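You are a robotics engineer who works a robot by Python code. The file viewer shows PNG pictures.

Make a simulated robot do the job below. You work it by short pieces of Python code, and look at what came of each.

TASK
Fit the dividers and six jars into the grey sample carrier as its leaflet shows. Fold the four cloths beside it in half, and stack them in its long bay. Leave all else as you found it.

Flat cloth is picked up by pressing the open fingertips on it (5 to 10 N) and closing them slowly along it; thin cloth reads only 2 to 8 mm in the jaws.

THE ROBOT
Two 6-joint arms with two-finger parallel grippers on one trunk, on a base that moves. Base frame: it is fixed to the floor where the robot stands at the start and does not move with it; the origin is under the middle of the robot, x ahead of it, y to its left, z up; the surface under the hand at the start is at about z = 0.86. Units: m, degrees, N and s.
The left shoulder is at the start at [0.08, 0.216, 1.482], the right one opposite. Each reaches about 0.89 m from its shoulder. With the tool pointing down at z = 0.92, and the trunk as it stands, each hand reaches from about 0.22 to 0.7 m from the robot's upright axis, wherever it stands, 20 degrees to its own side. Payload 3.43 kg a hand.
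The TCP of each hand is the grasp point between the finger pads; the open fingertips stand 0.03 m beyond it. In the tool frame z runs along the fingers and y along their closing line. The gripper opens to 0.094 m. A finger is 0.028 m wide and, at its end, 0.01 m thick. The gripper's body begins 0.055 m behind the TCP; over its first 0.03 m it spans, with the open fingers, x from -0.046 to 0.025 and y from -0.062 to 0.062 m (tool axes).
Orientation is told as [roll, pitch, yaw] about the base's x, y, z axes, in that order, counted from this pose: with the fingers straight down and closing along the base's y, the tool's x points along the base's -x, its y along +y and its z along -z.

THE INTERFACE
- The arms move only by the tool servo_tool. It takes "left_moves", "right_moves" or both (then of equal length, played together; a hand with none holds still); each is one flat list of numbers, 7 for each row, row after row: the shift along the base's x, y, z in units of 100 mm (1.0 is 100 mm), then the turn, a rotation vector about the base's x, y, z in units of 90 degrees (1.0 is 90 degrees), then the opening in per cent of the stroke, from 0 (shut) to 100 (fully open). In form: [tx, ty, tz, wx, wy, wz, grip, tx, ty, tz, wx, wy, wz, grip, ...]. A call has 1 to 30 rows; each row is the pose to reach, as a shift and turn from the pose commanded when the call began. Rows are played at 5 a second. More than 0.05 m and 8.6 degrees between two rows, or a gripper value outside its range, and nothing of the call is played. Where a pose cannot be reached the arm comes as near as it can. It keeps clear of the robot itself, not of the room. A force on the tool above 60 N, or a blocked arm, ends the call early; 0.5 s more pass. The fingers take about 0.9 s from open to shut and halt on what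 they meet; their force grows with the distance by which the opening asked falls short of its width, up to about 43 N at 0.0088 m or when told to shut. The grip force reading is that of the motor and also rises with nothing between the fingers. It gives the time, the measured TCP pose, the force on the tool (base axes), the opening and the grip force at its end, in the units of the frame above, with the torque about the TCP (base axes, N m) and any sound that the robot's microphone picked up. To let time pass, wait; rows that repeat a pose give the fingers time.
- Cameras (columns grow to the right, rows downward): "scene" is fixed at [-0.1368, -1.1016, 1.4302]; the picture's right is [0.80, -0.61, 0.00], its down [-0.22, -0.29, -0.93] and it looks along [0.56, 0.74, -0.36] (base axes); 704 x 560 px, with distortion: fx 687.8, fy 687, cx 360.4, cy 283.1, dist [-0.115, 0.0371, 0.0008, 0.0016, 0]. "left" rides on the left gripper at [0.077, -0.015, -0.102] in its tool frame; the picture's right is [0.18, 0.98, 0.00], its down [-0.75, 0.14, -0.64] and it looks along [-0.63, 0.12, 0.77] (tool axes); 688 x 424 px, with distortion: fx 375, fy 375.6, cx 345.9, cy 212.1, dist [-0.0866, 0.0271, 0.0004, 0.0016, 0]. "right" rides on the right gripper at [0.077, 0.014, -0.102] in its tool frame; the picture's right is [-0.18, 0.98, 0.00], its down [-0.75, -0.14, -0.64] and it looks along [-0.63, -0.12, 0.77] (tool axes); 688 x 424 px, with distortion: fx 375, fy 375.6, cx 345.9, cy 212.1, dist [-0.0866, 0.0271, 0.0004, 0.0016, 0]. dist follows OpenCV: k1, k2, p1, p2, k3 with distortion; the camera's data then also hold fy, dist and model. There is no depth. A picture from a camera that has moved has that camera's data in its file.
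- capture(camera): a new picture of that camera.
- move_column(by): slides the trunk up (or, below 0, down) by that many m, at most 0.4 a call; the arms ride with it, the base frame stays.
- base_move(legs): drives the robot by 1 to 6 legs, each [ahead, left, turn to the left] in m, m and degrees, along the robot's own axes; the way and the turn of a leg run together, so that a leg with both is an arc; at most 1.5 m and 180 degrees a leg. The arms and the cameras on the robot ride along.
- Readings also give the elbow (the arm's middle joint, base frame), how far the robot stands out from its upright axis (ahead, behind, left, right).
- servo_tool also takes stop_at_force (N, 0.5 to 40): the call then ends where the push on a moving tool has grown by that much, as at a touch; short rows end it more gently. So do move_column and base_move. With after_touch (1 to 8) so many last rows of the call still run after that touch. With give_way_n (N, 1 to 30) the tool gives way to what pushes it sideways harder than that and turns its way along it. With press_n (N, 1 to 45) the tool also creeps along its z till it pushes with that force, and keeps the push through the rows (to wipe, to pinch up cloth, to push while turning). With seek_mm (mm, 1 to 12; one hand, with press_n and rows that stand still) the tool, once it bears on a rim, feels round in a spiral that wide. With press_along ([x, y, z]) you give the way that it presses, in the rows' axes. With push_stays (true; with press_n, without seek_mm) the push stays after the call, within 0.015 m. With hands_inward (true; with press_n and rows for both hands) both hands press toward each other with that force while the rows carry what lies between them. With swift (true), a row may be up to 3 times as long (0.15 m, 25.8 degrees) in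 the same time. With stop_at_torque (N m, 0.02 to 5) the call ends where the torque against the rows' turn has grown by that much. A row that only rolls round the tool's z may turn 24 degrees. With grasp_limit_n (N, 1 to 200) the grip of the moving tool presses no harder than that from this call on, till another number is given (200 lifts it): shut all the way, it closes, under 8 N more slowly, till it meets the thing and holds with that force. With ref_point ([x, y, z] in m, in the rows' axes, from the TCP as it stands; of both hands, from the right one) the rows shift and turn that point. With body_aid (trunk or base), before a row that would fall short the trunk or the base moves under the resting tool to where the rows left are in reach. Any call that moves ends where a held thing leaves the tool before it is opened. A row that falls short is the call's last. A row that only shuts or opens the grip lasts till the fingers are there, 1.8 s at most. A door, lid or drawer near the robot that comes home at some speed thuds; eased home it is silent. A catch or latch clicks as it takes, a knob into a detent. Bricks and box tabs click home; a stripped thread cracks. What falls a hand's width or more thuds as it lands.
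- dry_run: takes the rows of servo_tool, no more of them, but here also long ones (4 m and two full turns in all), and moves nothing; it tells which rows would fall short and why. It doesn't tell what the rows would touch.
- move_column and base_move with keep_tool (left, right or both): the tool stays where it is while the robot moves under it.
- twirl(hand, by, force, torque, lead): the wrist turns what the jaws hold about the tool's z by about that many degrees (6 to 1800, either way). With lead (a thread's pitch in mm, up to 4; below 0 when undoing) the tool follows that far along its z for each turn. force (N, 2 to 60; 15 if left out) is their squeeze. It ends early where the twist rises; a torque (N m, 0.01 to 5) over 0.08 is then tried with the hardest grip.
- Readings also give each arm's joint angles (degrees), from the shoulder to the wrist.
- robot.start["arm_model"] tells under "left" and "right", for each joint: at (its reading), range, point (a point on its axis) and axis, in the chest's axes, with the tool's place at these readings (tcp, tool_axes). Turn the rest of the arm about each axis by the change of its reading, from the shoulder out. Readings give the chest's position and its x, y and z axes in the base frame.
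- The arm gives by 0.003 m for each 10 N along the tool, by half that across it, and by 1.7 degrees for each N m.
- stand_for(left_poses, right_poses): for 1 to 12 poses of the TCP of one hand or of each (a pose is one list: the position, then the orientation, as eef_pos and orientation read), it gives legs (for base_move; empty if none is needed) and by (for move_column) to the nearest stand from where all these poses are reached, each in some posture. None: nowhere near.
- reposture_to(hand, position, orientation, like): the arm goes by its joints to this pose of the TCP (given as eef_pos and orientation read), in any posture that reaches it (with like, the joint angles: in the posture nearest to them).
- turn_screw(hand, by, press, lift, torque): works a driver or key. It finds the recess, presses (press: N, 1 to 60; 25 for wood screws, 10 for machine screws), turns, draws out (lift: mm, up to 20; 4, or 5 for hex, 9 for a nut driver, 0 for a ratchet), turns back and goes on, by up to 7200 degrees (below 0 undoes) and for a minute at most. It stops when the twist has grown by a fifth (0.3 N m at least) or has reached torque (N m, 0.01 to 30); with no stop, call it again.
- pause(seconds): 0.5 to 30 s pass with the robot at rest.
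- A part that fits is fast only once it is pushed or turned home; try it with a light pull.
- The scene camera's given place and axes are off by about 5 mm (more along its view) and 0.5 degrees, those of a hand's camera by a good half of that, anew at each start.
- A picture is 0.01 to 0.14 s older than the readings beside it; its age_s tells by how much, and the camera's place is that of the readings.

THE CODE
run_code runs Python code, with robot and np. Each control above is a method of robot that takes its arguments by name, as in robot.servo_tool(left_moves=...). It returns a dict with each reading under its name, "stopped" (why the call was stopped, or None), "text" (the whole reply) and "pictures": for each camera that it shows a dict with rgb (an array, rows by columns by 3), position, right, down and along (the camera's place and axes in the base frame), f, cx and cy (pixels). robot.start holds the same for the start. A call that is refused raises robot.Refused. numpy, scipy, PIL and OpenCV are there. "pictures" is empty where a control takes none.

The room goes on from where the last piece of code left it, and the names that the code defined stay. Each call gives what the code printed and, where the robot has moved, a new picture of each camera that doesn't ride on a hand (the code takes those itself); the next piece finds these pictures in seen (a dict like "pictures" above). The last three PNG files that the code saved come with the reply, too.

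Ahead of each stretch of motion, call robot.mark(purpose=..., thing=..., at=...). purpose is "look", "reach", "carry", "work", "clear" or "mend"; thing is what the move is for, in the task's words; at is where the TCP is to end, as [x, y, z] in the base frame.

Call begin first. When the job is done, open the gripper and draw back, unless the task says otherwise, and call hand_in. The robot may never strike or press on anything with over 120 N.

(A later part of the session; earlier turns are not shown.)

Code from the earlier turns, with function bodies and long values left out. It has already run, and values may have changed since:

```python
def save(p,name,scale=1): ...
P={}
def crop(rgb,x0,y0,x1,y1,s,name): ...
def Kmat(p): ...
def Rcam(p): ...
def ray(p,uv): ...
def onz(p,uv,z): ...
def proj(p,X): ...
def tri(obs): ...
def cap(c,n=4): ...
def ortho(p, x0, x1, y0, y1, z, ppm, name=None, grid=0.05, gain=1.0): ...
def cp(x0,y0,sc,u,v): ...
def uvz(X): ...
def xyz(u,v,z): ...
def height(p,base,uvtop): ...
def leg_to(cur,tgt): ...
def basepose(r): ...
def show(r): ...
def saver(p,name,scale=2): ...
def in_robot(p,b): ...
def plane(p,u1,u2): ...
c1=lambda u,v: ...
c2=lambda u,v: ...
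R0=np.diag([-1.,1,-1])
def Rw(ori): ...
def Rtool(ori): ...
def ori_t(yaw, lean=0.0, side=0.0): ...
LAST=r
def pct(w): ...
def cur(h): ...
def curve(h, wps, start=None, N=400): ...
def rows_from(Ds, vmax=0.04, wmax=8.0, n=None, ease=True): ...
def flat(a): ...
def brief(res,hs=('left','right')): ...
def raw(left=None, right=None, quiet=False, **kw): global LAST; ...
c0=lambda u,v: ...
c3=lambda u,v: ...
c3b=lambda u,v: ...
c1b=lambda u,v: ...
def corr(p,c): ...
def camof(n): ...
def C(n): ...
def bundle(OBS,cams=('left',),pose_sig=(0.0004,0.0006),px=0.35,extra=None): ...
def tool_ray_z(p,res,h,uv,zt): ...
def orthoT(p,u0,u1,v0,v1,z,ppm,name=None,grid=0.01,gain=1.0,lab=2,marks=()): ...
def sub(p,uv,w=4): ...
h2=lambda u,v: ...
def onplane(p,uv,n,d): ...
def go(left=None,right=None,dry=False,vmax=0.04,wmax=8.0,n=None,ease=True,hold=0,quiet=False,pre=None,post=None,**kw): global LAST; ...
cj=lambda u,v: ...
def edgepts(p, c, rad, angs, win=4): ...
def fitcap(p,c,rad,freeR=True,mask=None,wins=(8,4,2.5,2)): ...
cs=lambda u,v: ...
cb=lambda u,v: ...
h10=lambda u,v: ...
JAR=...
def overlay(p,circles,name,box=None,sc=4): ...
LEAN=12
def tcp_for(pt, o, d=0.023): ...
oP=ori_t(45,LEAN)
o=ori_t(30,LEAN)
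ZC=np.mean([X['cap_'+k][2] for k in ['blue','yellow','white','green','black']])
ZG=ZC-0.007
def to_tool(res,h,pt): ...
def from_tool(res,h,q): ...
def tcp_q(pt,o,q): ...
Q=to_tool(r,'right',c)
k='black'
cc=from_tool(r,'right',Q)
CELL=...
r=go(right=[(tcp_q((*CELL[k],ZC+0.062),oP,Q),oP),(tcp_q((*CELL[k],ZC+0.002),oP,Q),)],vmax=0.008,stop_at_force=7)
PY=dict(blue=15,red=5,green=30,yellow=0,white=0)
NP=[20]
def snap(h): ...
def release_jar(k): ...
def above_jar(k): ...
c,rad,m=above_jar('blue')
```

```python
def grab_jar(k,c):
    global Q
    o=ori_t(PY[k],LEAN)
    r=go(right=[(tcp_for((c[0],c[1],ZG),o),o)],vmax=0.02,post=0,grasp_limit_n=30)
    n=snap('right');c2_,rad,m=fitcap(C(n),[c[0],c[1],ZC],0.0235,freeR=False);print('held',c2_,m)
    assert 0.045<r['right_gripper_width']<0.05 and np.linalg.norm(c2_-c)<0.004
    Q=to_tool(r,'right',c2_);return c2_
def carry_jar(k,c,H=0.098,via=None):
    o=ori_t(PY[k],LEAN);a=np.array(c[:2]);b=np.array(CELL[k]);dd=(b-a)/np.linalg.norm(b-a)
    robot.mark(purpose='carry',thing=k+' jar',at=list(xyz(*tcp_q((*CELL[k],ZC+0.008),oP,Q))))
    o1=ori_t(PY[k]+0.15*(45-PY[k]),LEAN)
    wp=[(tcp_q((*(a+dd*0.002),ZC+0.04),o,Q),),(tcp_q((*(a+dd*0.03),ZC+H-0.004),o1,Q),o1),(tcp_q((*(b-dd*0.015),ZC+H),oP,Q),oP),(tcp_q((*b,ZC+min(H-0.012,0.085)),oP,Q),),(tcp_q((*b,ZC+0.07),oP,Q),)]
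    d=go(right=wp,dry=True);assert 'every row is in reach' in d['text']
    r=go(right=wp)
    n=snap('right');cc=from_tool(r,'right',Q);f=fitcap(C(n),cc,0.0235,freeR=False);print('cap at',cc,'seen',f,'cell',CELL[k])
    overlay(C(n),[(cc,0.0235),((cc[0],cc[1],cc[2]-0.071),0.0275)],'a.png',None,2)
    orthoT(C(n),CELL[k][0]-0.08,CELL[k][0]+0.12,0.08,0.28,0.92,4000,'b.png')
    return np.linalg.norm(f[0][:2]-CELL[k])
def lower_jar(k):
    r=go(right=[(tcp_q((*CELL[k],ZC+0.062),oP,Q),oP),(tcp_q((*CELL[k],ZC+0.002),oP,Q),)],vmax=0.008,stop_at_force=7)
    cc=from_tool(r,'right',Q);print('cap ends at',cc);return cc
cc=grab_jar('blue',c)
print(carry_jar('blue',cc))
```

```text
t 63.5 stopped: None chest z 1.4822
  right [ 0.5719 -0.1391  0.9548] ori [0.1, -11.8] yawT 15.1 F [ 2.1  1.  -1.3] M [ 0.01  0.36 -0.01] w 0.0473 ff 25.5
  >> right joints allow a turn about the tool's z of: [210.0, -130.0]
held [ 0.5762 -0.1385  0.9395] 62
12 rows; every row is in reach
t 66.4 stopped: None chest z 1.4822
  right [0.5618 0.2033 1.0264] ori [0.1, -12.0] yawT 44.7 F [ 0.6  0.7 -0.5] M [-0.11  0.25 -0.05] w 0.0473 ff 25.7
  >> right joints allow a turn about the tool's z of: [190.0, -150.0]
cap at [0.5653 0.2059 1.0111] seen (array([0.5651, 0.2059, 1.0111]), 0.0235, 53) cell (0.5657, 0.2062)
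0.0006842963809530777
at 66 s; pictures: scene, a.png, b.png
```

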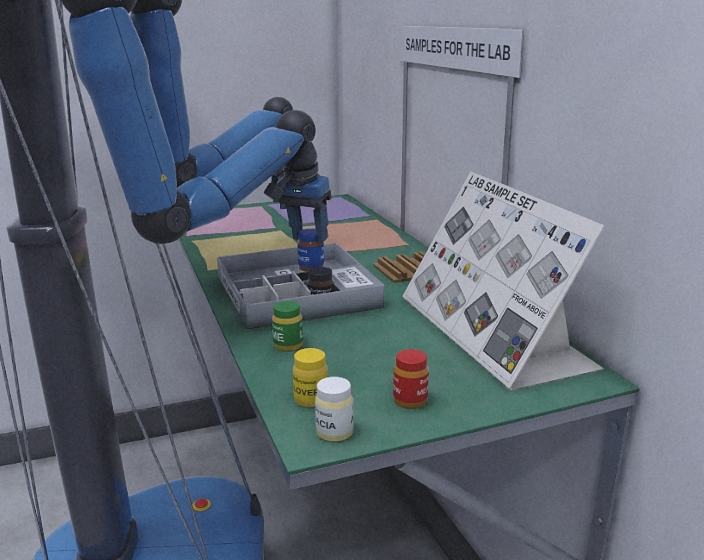

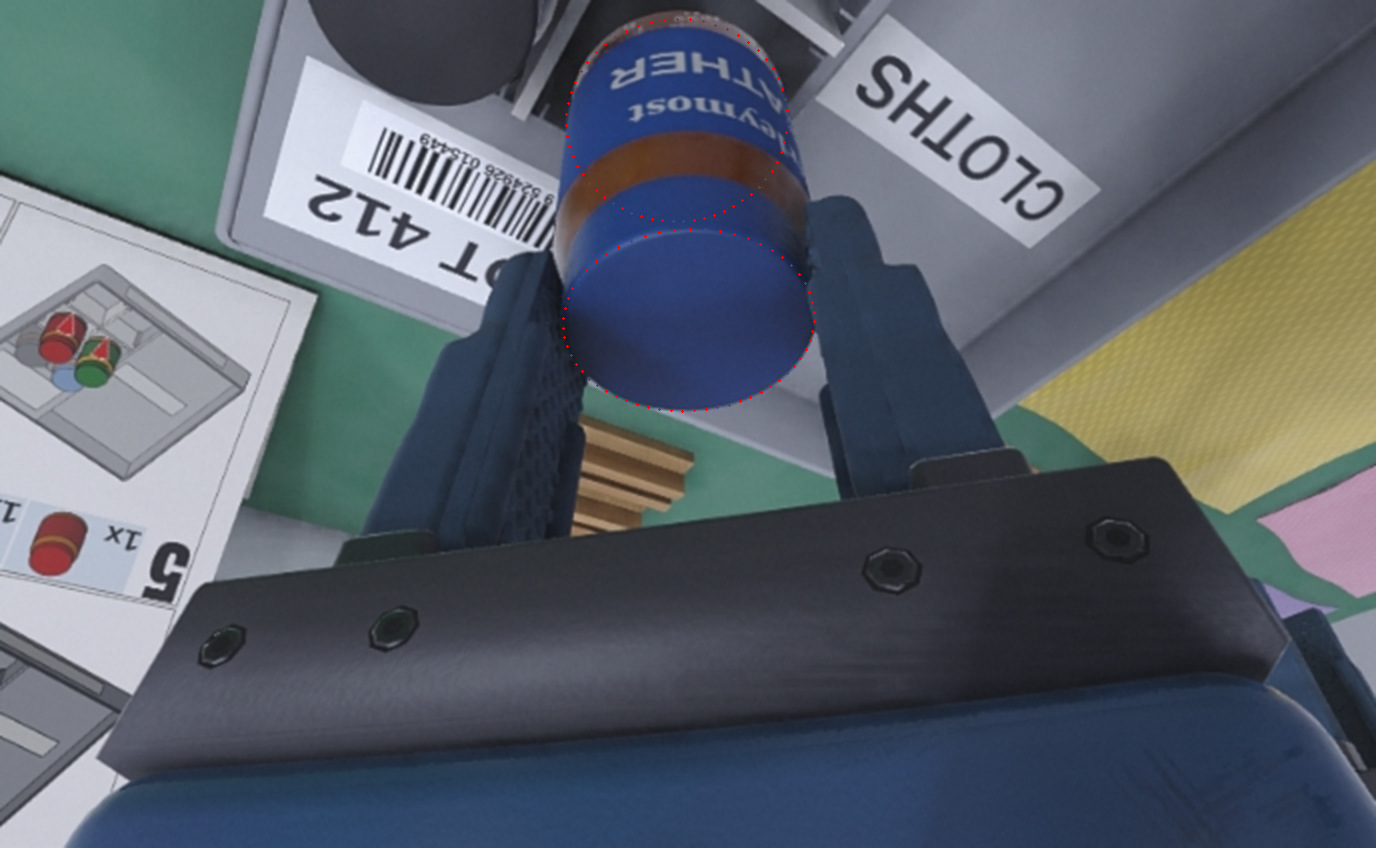

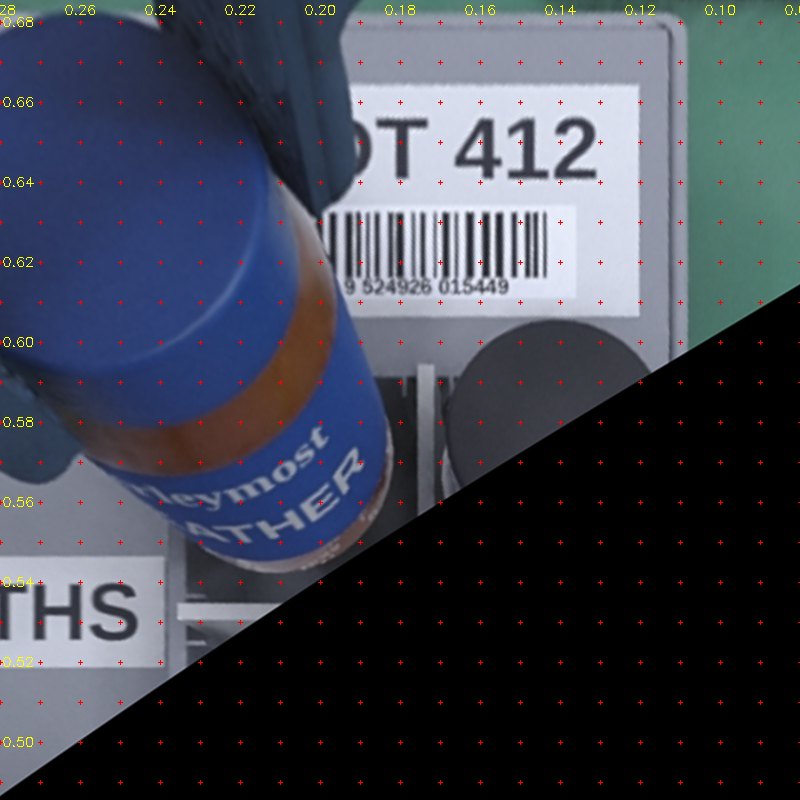

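```python
cc=lower_jar('blue')
assert cc[2]<0.950
release_jar('blue')
c,rad,m=above_jar('red')
```

```text
t 69.9 stopped: stopped in row 10 (right hand): the force on the tool changed by as much as was asked; the commanded pose now lies on the row's line, as far along as the tool got chest z 1.4821
  right [0.5627 0.2043 0.9628] ori [-0.1, -12.1] yawT 45.3 F [ 1.2  1.1 -2. ] M [-0.21  0.31  0.01] w 0.0473 ff 25.7
  >> right joints allow a turn about the tool's z of: [190.0, -150.0] | stopped in row 10 (right hand): the force on the tool changed by as much as was asked; the commanded pose now lies on the row's line, as far along as the tool got
cap ends at [0.5661 0.207  0.9476]
t 74.6 stopped: None chest z 1.4822
  right [ 0.5822 -0.2456  0.9867] ori [-0.1, -11.9] yawT 5.0 F [ 2.4  1.3 -0.9] M [-0.17  0.47 -0.13] w 0.0684 ff 0.1
  >> right joints allow a turn about the tool's z of: [210.0, -130.0]
red expected [ 0.5873 -0.2439] seen [ 0.5872 -0.245   0.9395] 0.023520611112568406 77
at 75 s; pictures: scene, a.png
```

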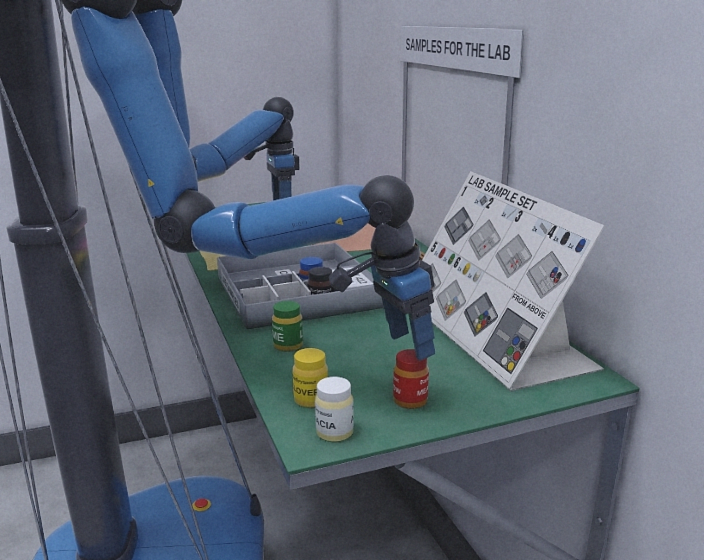

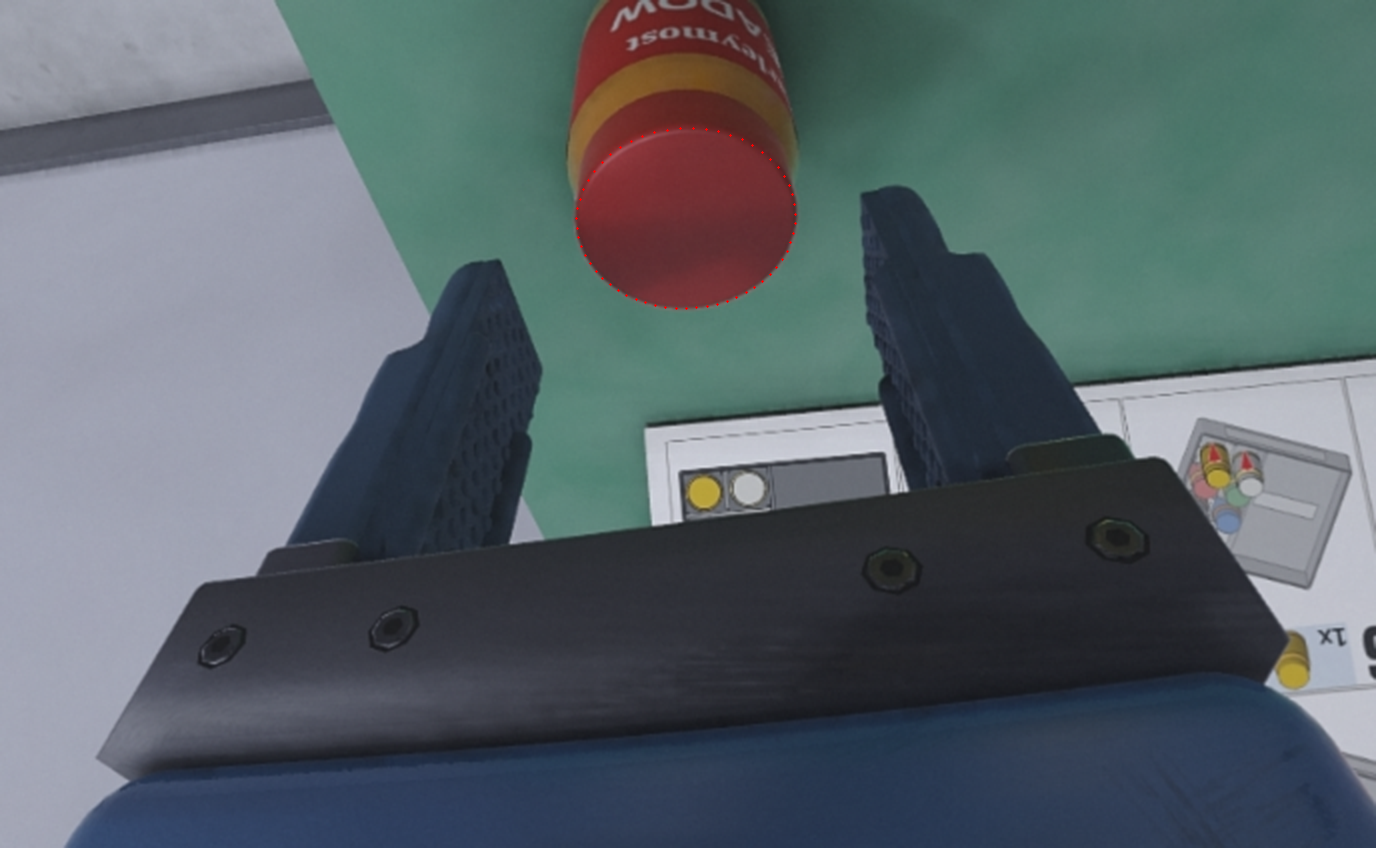

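```python
cc=grab_jar('red',c)
print(carry_jar('red',cc,H=0.096))
```

```text
t 76.6 stopped: None chest z 1.4823
  right [ 0.5824 -0.2453  0.9558] ori [0.3, -12.1] yawT 5.0 F [ 2.7 -0.2 -0.1] M [-0.04  0.36 -0.06] w 0.0473 ff 23.6
  >> right joints allow a turn about the tool's z of: [210.0, -130.0]
held [ 0.5874 -0.2451  0.9395] 55
14 rows; every row is in reach
t 79.9 stopped: None chest z 1.4822
  right [0.4965 0.1381 1.025 ] ori [-0.2, -12.1] yawT 44.7 F [ 0.8  2.1 -3.6] M [-0.35  0.09  0.1 ] w 0.0473 ff 25.4
  >> right joints allow a turn about the tool's z of: [190.0, -150.0]
cap at [0.5003 0.1414 1.0087] seen (array([0.5003, 0.1409, 1.0087]), 0.0235, 62) cell (0.5007, 0.1417)
0.0009453462095505425
at 80 s; pictures: scene, a.png, b.png
```

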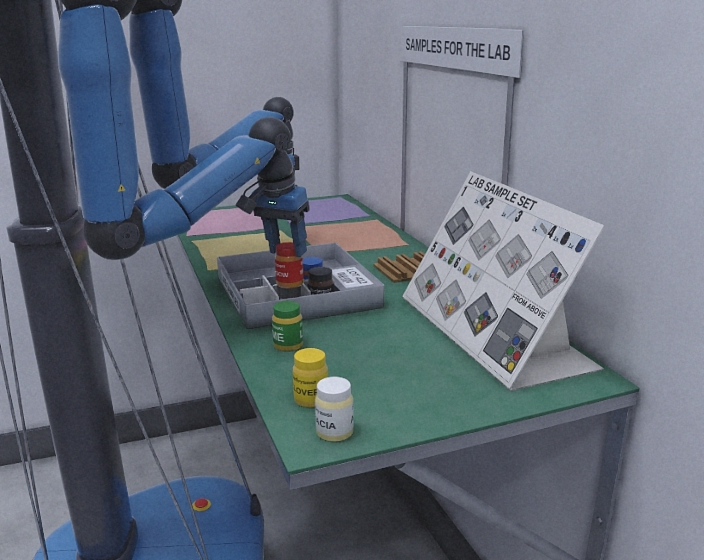

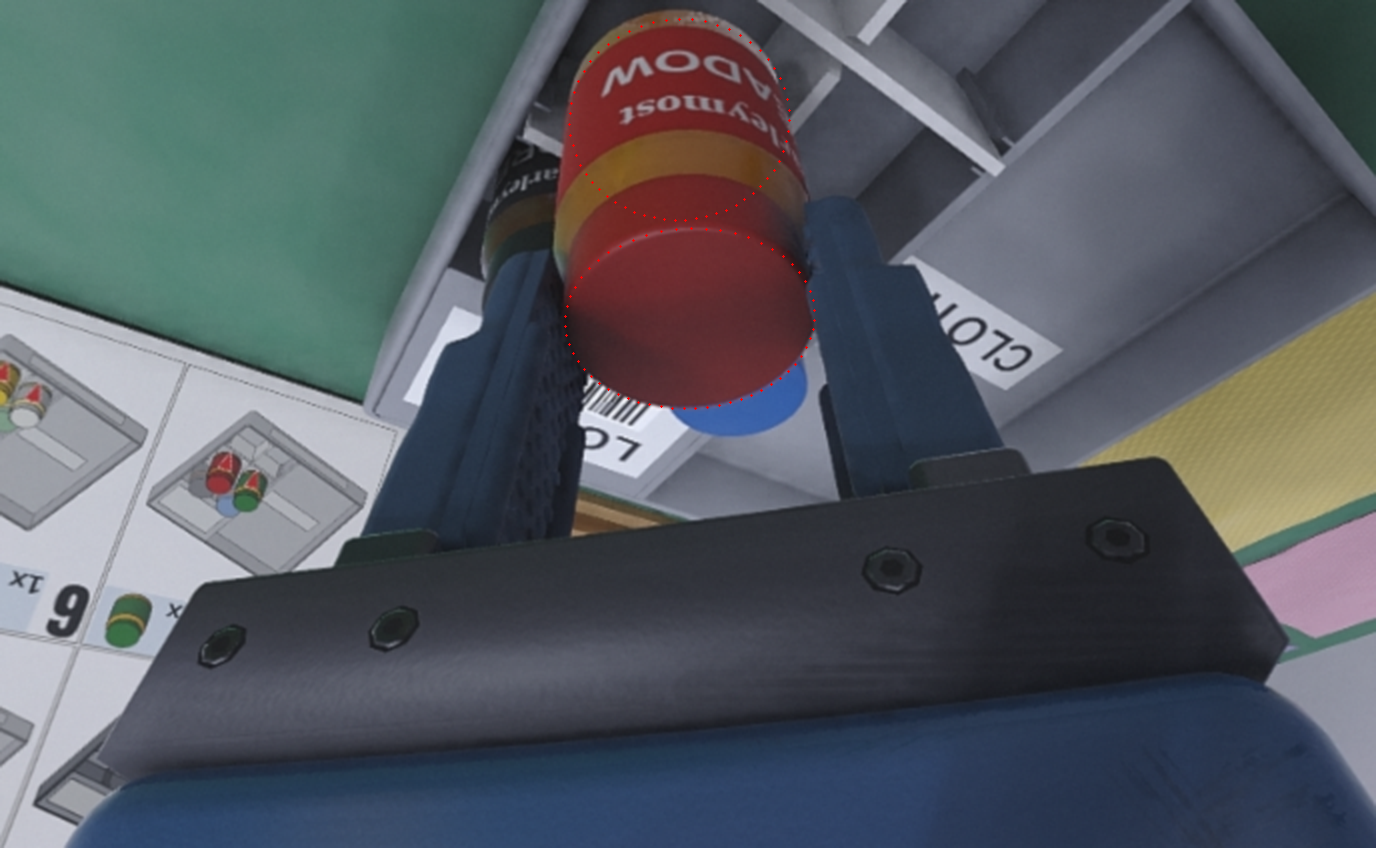

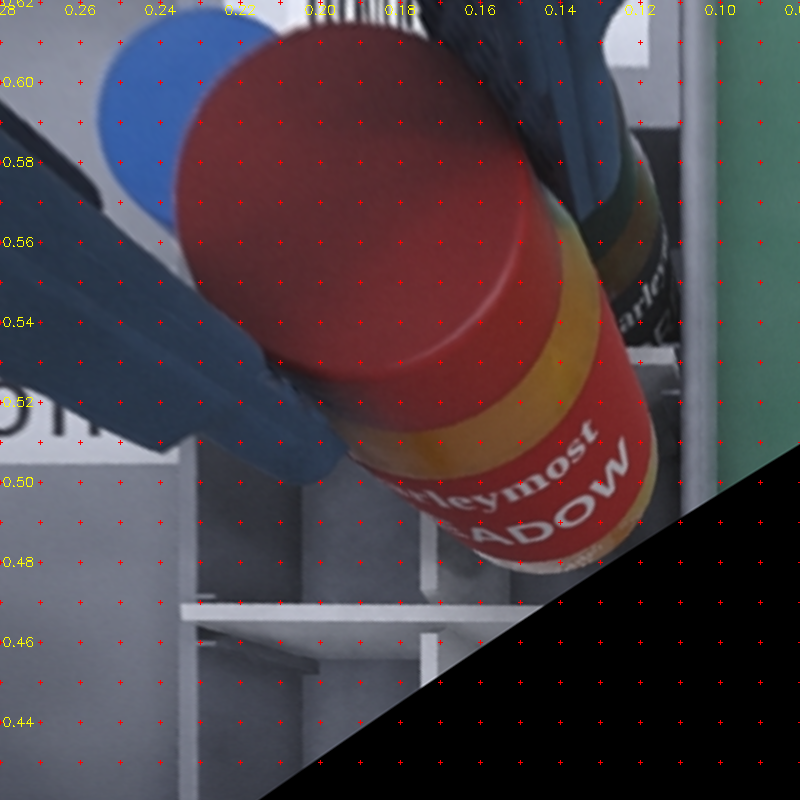

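```python
cc=lower_jar('red')
assert cc[2]<0.950
release_jar('red')
for k in ['green','yellow','white']:
    o=ori_t(PY[k],LEAN)
    go(right=[(tcp_for((*JAR[k],0.975),o),o),(tcp_for((*JAR[k],0.933),o),),(tcp_for((*JAR[k],1.028),o),),(tcp_for((*CELL[k],1.03),oP),oP),(tcp_for((*CELL[k],0.94),oP),)],dry=True,vmax=0.045)
```

```text
t 83.2 stopped: stopped in row 10 (right hand): the force on the tool changed by as much as was asked; the commanded pose now lies on the row's line, as far along as the tool got chest z 1.4821
  right [0.4979 0.1388 0.964 ] ori [-0.1, -12.0] yawT 45.2 F [ 1.5  2.3 -2.9] M [-0.48  0.26  0.08] w 0.0473 ff 25.6
  >> right joints allow a turn about the tool's z of: [190.0, -140.0] | stopped in row 10 (right hand): the force on the tool changed by as much as was asked; the commanded pose now lies on the row's line, as far along as the tool got
cap ends at [0.5017 0.1422 0.9477]
14 rows; every row is in reach
21 rows; every row is in reach
27 rows; every row is in reach
at 85 s; pictures: scene
```

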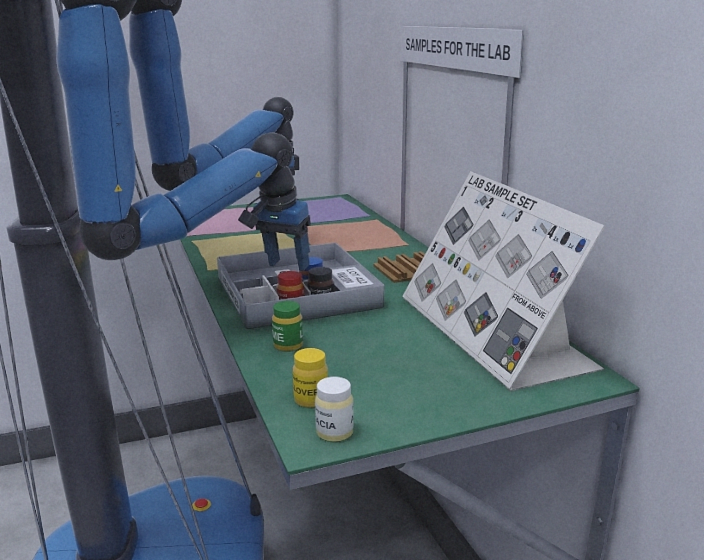

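```python
c,rad,m=above_jar('green')
assert m>50 and abs(rad-0.0235)<0.001 and np.linalg.norm(c[:2]-JAR['green'])<0.005
cc=grab_jar('green',c)
print(carry_jar('green',cc,H=0.1))
```

```text
t 86.1 stopped: None chest z 1.4822
  right [0.455  0.012  0.9869] ori [0.0, -12.3] yawT 30.3 F [1.1 0.8 0.7] M [-0.13  0.33 -0.02] w 0.0692 ff 0.0
  >> right joints allow a turn about the tool's z of: [200.0, -130.0]
green expected [0.46   0.0143] seen [0.459  0.0122 0.9395] 0.02347314274118385 77
t 88.6 stopped: None chest z 1.4822
  right [0.4554 0.01   0.9554] ori [0.1, -11.6] yawT 29.9 F [-0.3  2.2  0.7] M [ 0.06 -0.09  0.06] w 0.0473 ff 25.4
  >> right joints allow a turn about the tool's z of: [200.0, -130.0]
held [0.4592 0.0118 0.9395] 57
9 rows; every row is in reach
t 90.9 stopped: None chest z 1.4822
  right [0.4978 0.2029 1.0259] ori [-0.1, -12.0] yawT 44.8 F [ 2.3 -1.8 -3.6] M [0.29 0.51 0.11] w 0.0473 ff 25.7
  >> right joints allow a turn about the tool's z of: [180.0, -160.0]
cap at [0.5011 0.2057 1.0101] seen (array([0.5011, 0.2056, 1.0101]), 0.0235, 47) cell (0.5007, 0.2062)
0.0007101268729704947
at 91 s; pictures: scene, a.png, b.png
```

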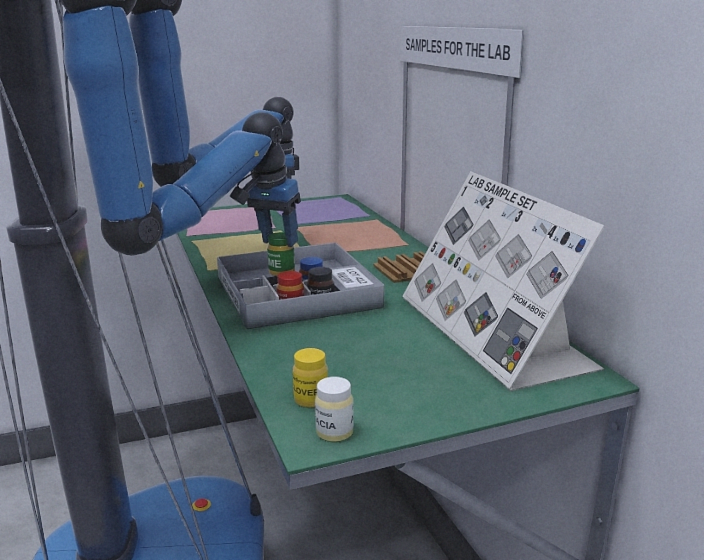

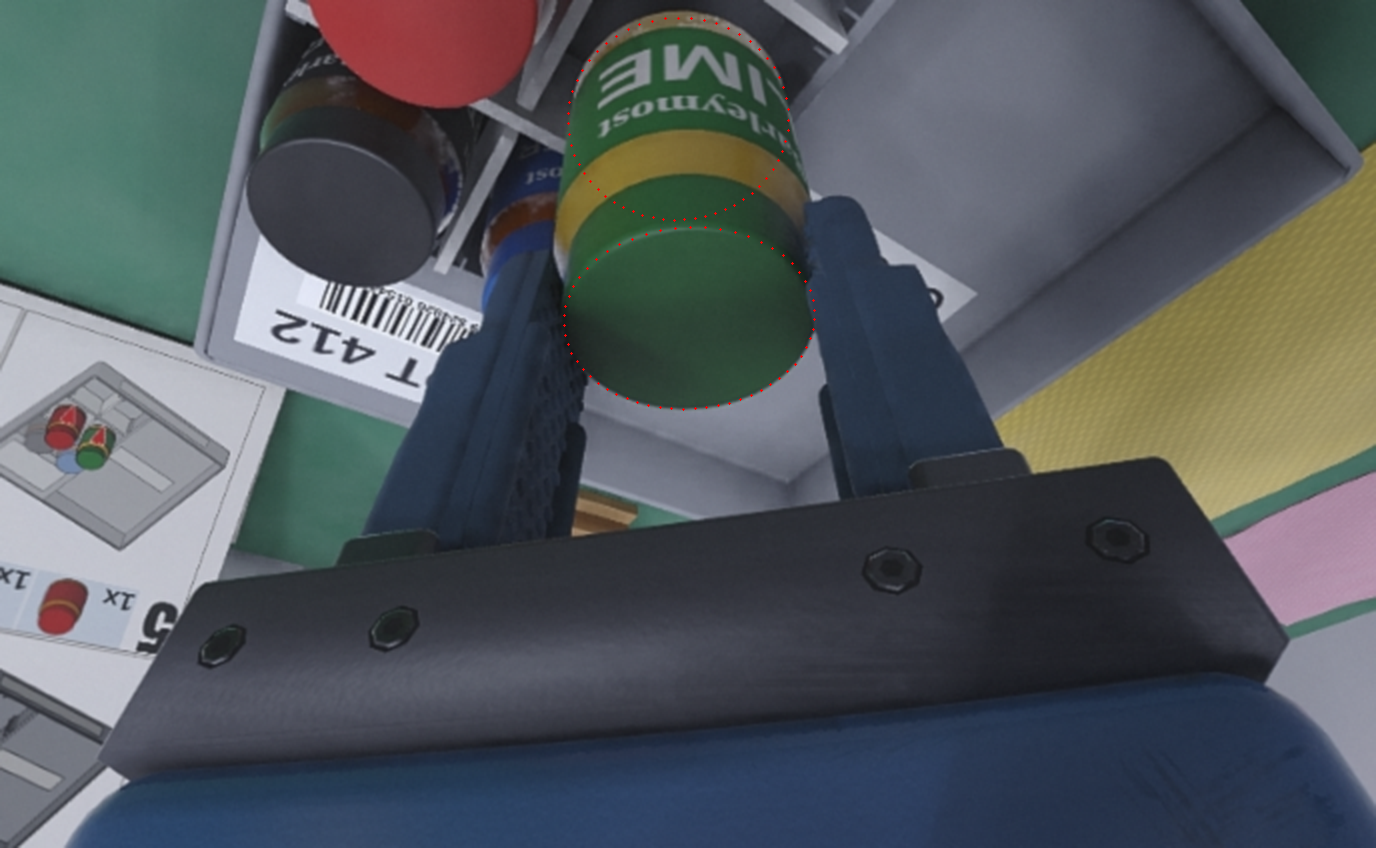

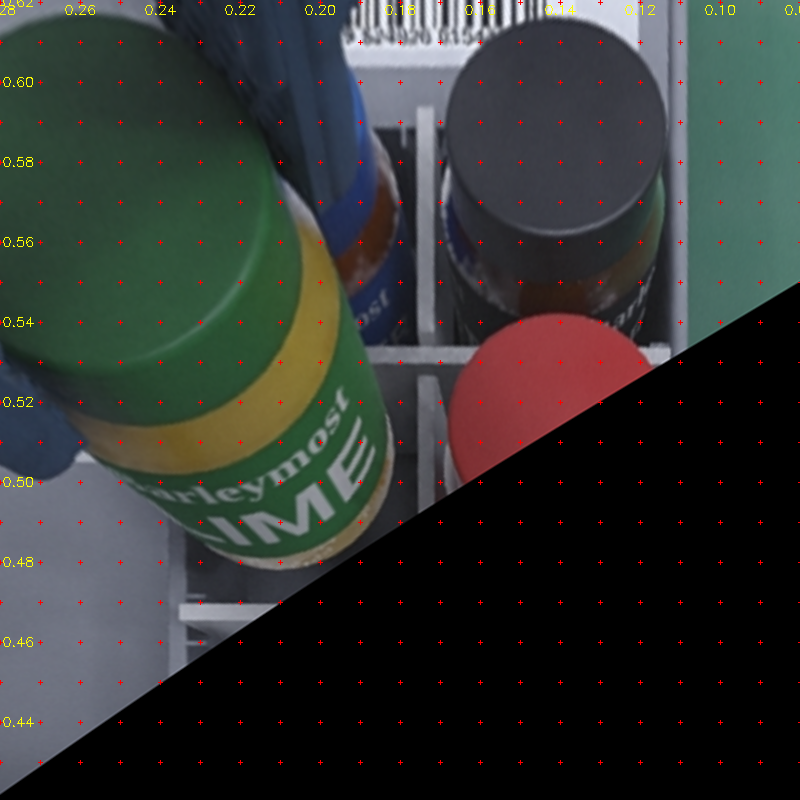

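```python
cc=lower_jar('green')
assert cc[2]<0.950
release_jar('green')
c,rad,m=above_jar('yellow')
```

```text
t 94.2 stopped: stopped in row 10 (right hand): the force on the tool changed by as much as was asked; the commanded pose now lies on the row's line, as far along as the tool got chest z 1.4821
  right [0.4976 0.2038 0.9633] ori [0.0, -11.9] yawT 45.2 F [ 2.4  0.5 -2.7] M [-0.05  0.37  0.05] w 0.0473 ff 25.4
  >> right joints allow a turn about the tool's z of: [180.0, -150.0] | stopped in row 10 (right hand): the force on the tool changed by as much as was asked; the commanded pose now lies on the row's line, as far along as the tool got
cap ends at [0.5009 0.2066 0.9475]
t 98.4 stopped: None chest z 1.4822
  right [ 0.4364 -0.186   0.9871] ori [-0.1, -12.2] yawT 0.0 F [ 0.9  1.1 -0.7] M [-0.12  0.25  0.03] w 0.0697 ff 0.1
  >> right joints allow a turn about the tool's z of: [210.0, -130.0]
yellow expected [ 0.4416 -0.1859] seen [ 0.4416 -0.1856  0.9395] 0.023717070544211072 81
at 98 s; pictures: scene, a.png
```

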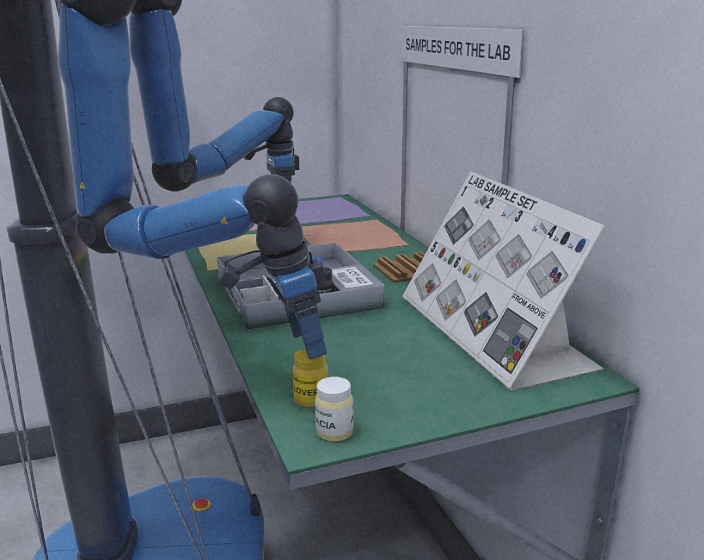

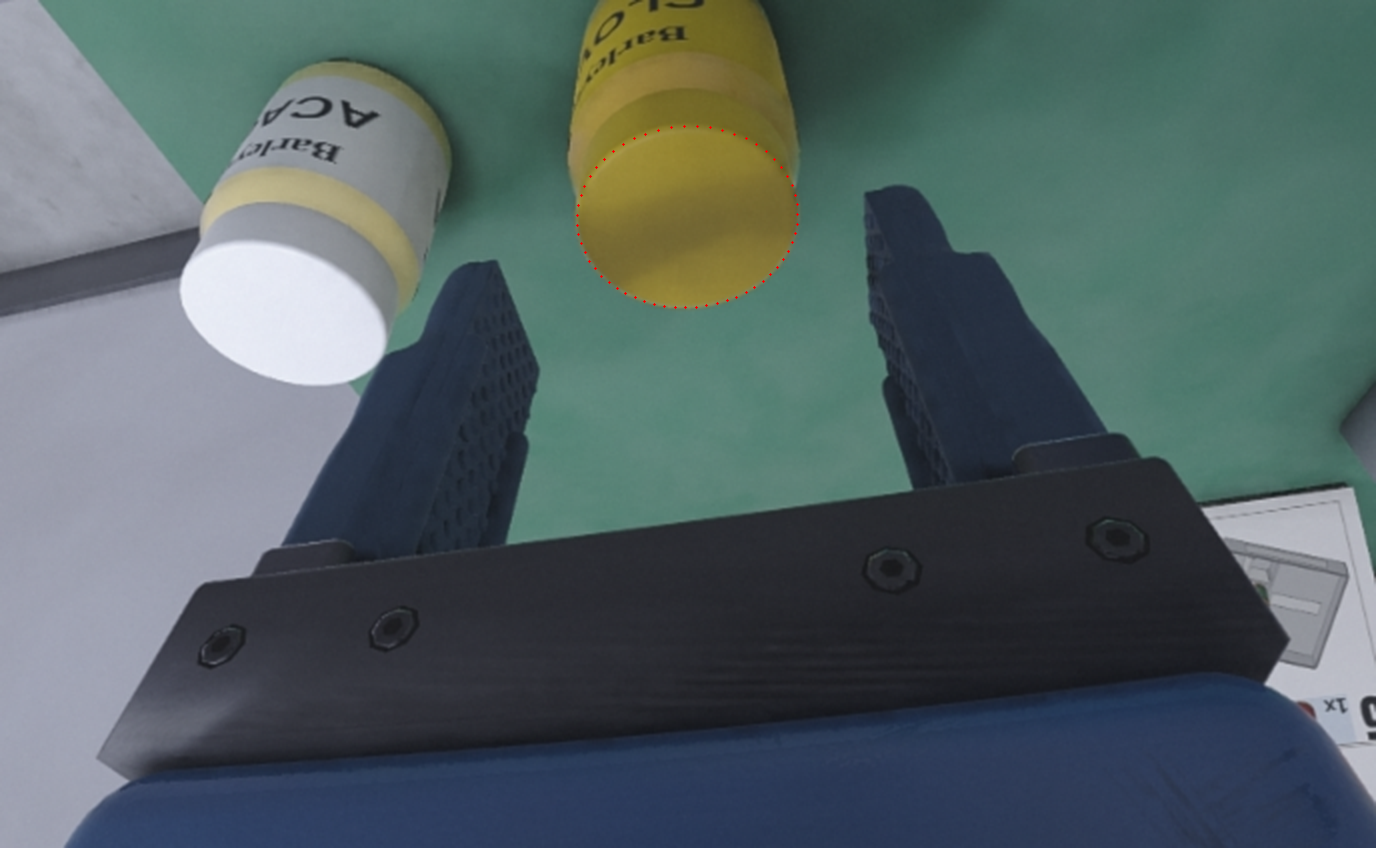

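```python
cc=grab_jar('yellow',c)
print(carry_jar('yellow',cc,H=0.09))
```

```text
t 101.4 stopped: None chest z 1.4822
  right [ 0.4376 -0.1855  0.9556] ori [-0.1, -12.1] yawT 0.0 F [ 2.   0.3 -1.7] M [-0.12  0.18 -0.05] w 0.0473 ff 25.5
  >> right joints allow a turn about the tool's z of: [210.0, -120.0]
held [ 0.442  -0.1862  0.9395] 50
12 rows; every row is in reach
t 104.3 stopped: None chest z 1.4822
  right [0.4319 0.1386 1.025 ] ori [0.3, -11.8] yawT 44.9 F [ 1.3 -0.9 -3.1] M [0.06 0.3  0.11] w 0.0473 ff 25.8
  >> right joints allow a turn about the tool's z of: [190.0, -150.0]
cap at [0.4353 0.1412 1.0089] seen (array([0.4352, 0.1415, 1.0089]), 0.0235, 39) cell (0.4358, 0.1417)
0.0005894665460731196
at 104 s; pictures: scene, a.png, b.png
```

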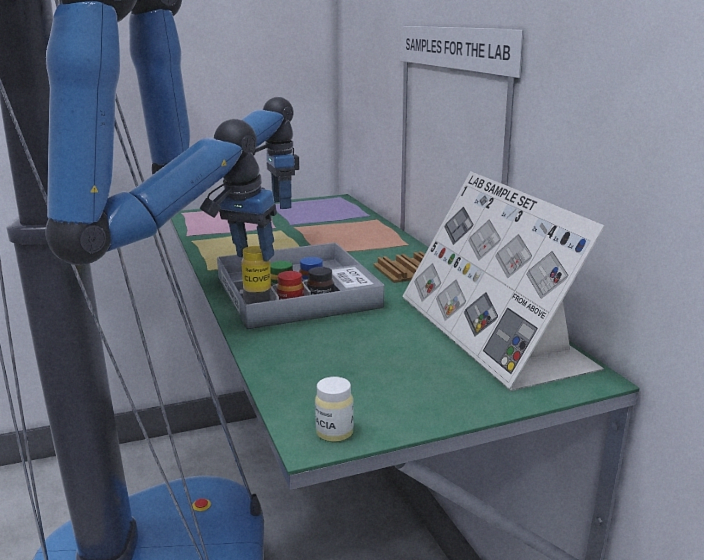

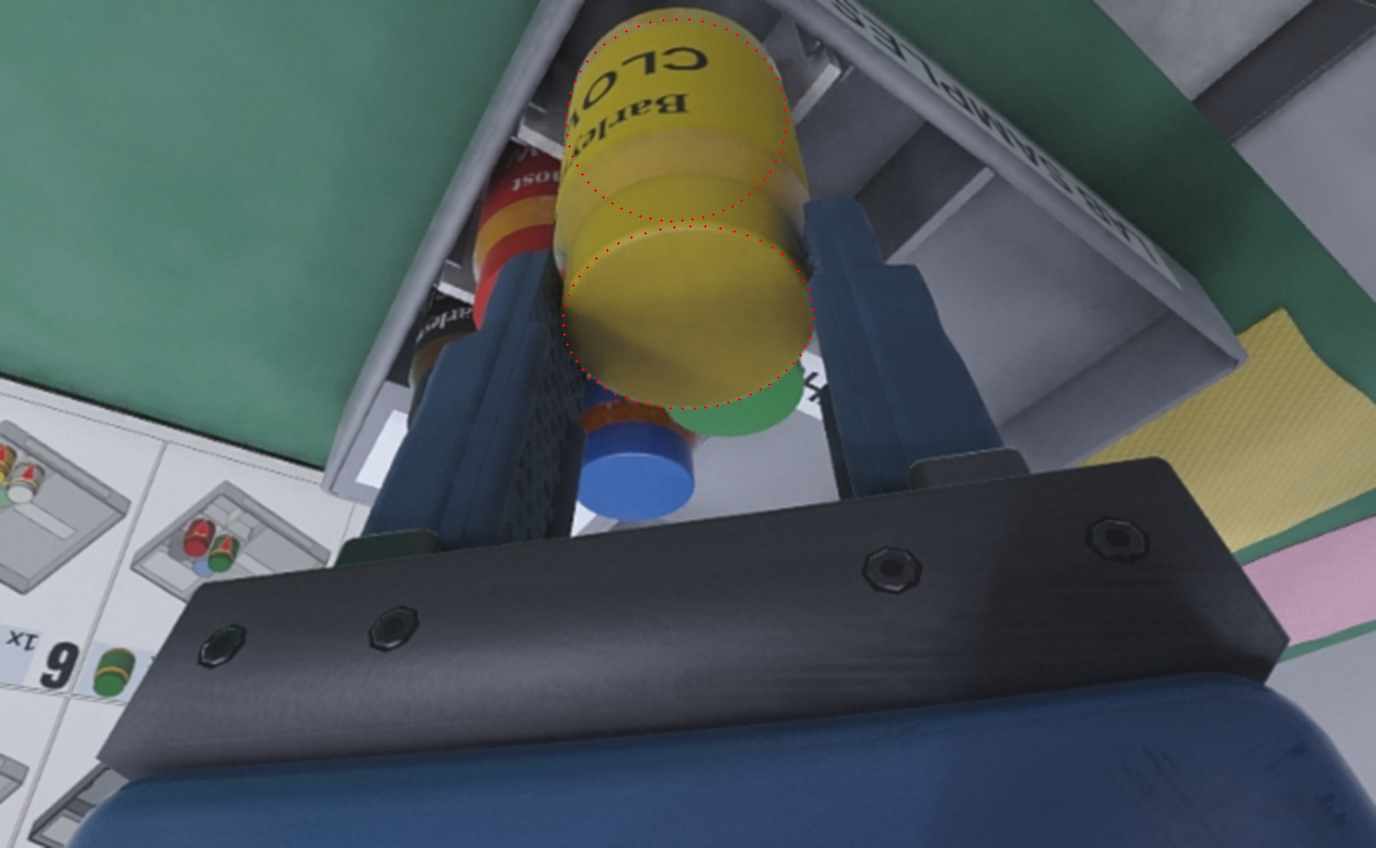

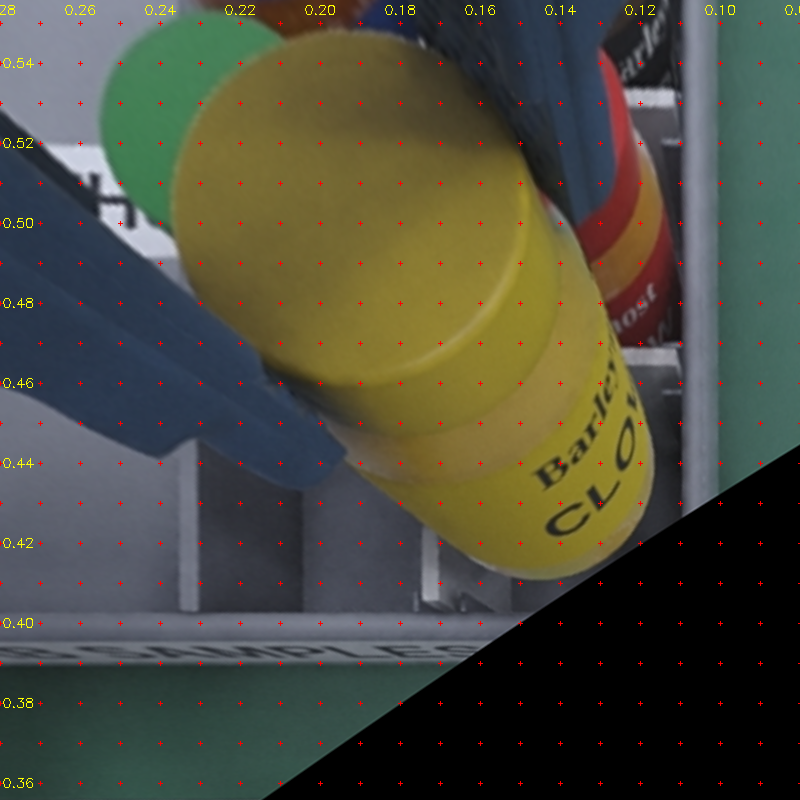

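```python
CELL['yellow']=(0.4348,0.1417);CELL['white']=(0.435,0.2062)
cc=lower_jar('yellow')
assert cc[2]<0.950
release_jar('yellow')
c,rad,m=above_jar('white')
```

```text
t 107.6 stopped: stopped in row 10 (right hand): the force on the tool changed by as much as was asked; the commanded pose now lies on the row's line, as far along as the tool got chest z 1.4821
  right [0.4313 0.1394 0.9637] ori [-0.1, -11.8] yawT 45.0 F [ 1.5  2.2 -4.5] M [-0.35  0.38  0.03] w 0.0473 ff 25.7
  >> right joints allow a turn about the tool's z of: [190.0, -150.0] | stopped in row 10 (right hand): the force on the tool changed by as much as was asked; the commanded pose now lies on the row's line, as far along as the tool got
cap ends at [0.4348 0.1419 0.9476]
t 111.9 stopped: None chest z 1.4822
  right [ 0.4413 -0.2859  0.9867] ori [0.2, -12.0] yawT 0.2 F [ 1.  -0.7 -0.9] M [ 0.15  0.26 -0.05] w 0.0692 ff 0.1
  >> right joints allow a turn about the tool's z of: [220.0, -110.0]
white expected [ 0.4464 -0.2858] seen [ 0.4468 -0.2859  0.9395] 0.023900034276224724 81
at 112 s; pictures: scene, a.png
```

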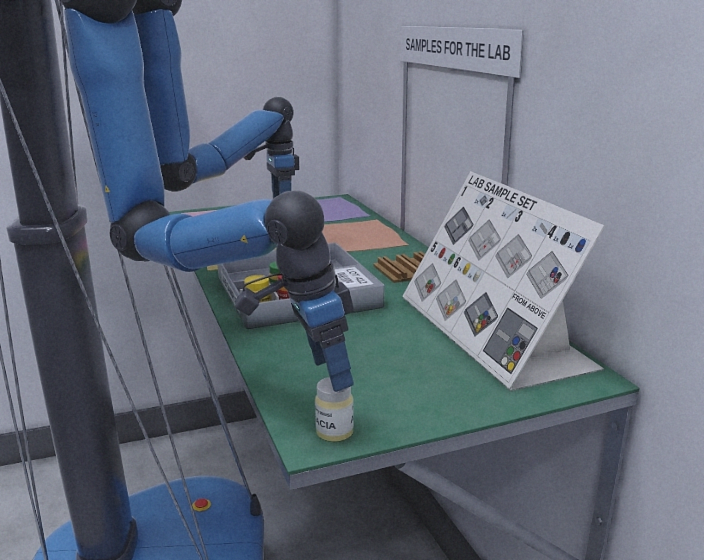

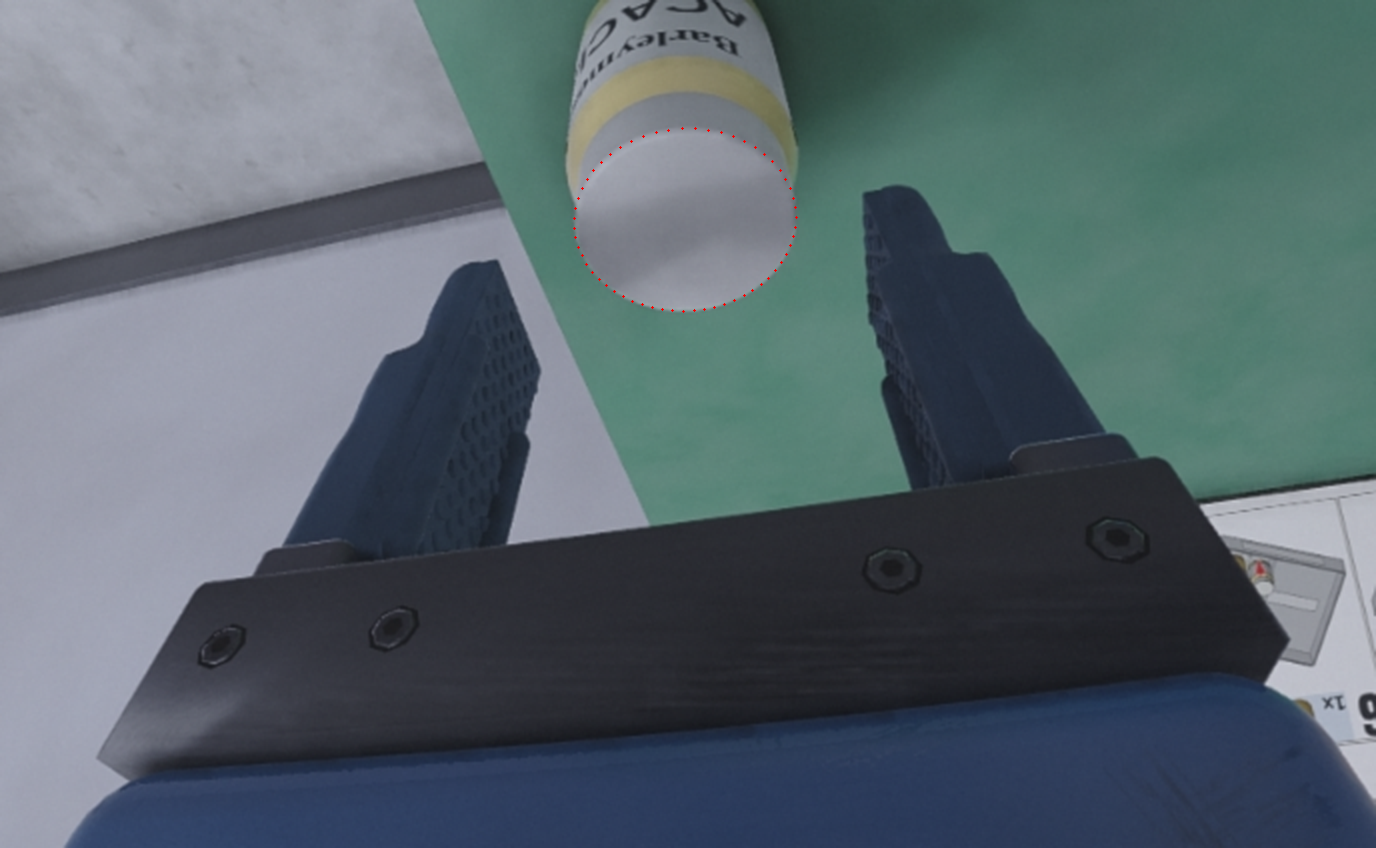

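```python
cc=grab_jar('white',c)
print(carry_jar('white',cc,H=0.1))
```

```text
t 114.5 stopped: None chest z 1.4822
  right [ 0.4422 -0.2856  0.9551] ori [-0.3, -12.0] yawT -0.2 F [2.  0.2 0.5] M [-0.02  0.4  -0.06] w 0.0473 ff 25.6
  >> right joints allow a turn about the tool's z of: [220.0, -110.0]
held [ 0.4471 -0.2862  0.9395] 57
16 rows; every row is in reach
t 118.2 stopped: None chest z 1.4822
  right [0.4305 0.2026 1.0258] ori [0.2, -12.1] yawT 45.0 F [ 1.9  1.5 -1.5] M [-0.14  0.42  0.04] w 0.0473 ff 25.7
  >> right joints allow a turn about the tool's z of: [170.0, -160.0]
cap at [0.4344 0.2057 1.0102] seen (array([0.4338, 0.2056, 1.0102]), 0.0235, 56) cell (0.435, 0.2062)
0.0013314740463743447
at 118 s; pictures: scene, a.png, b.png
```

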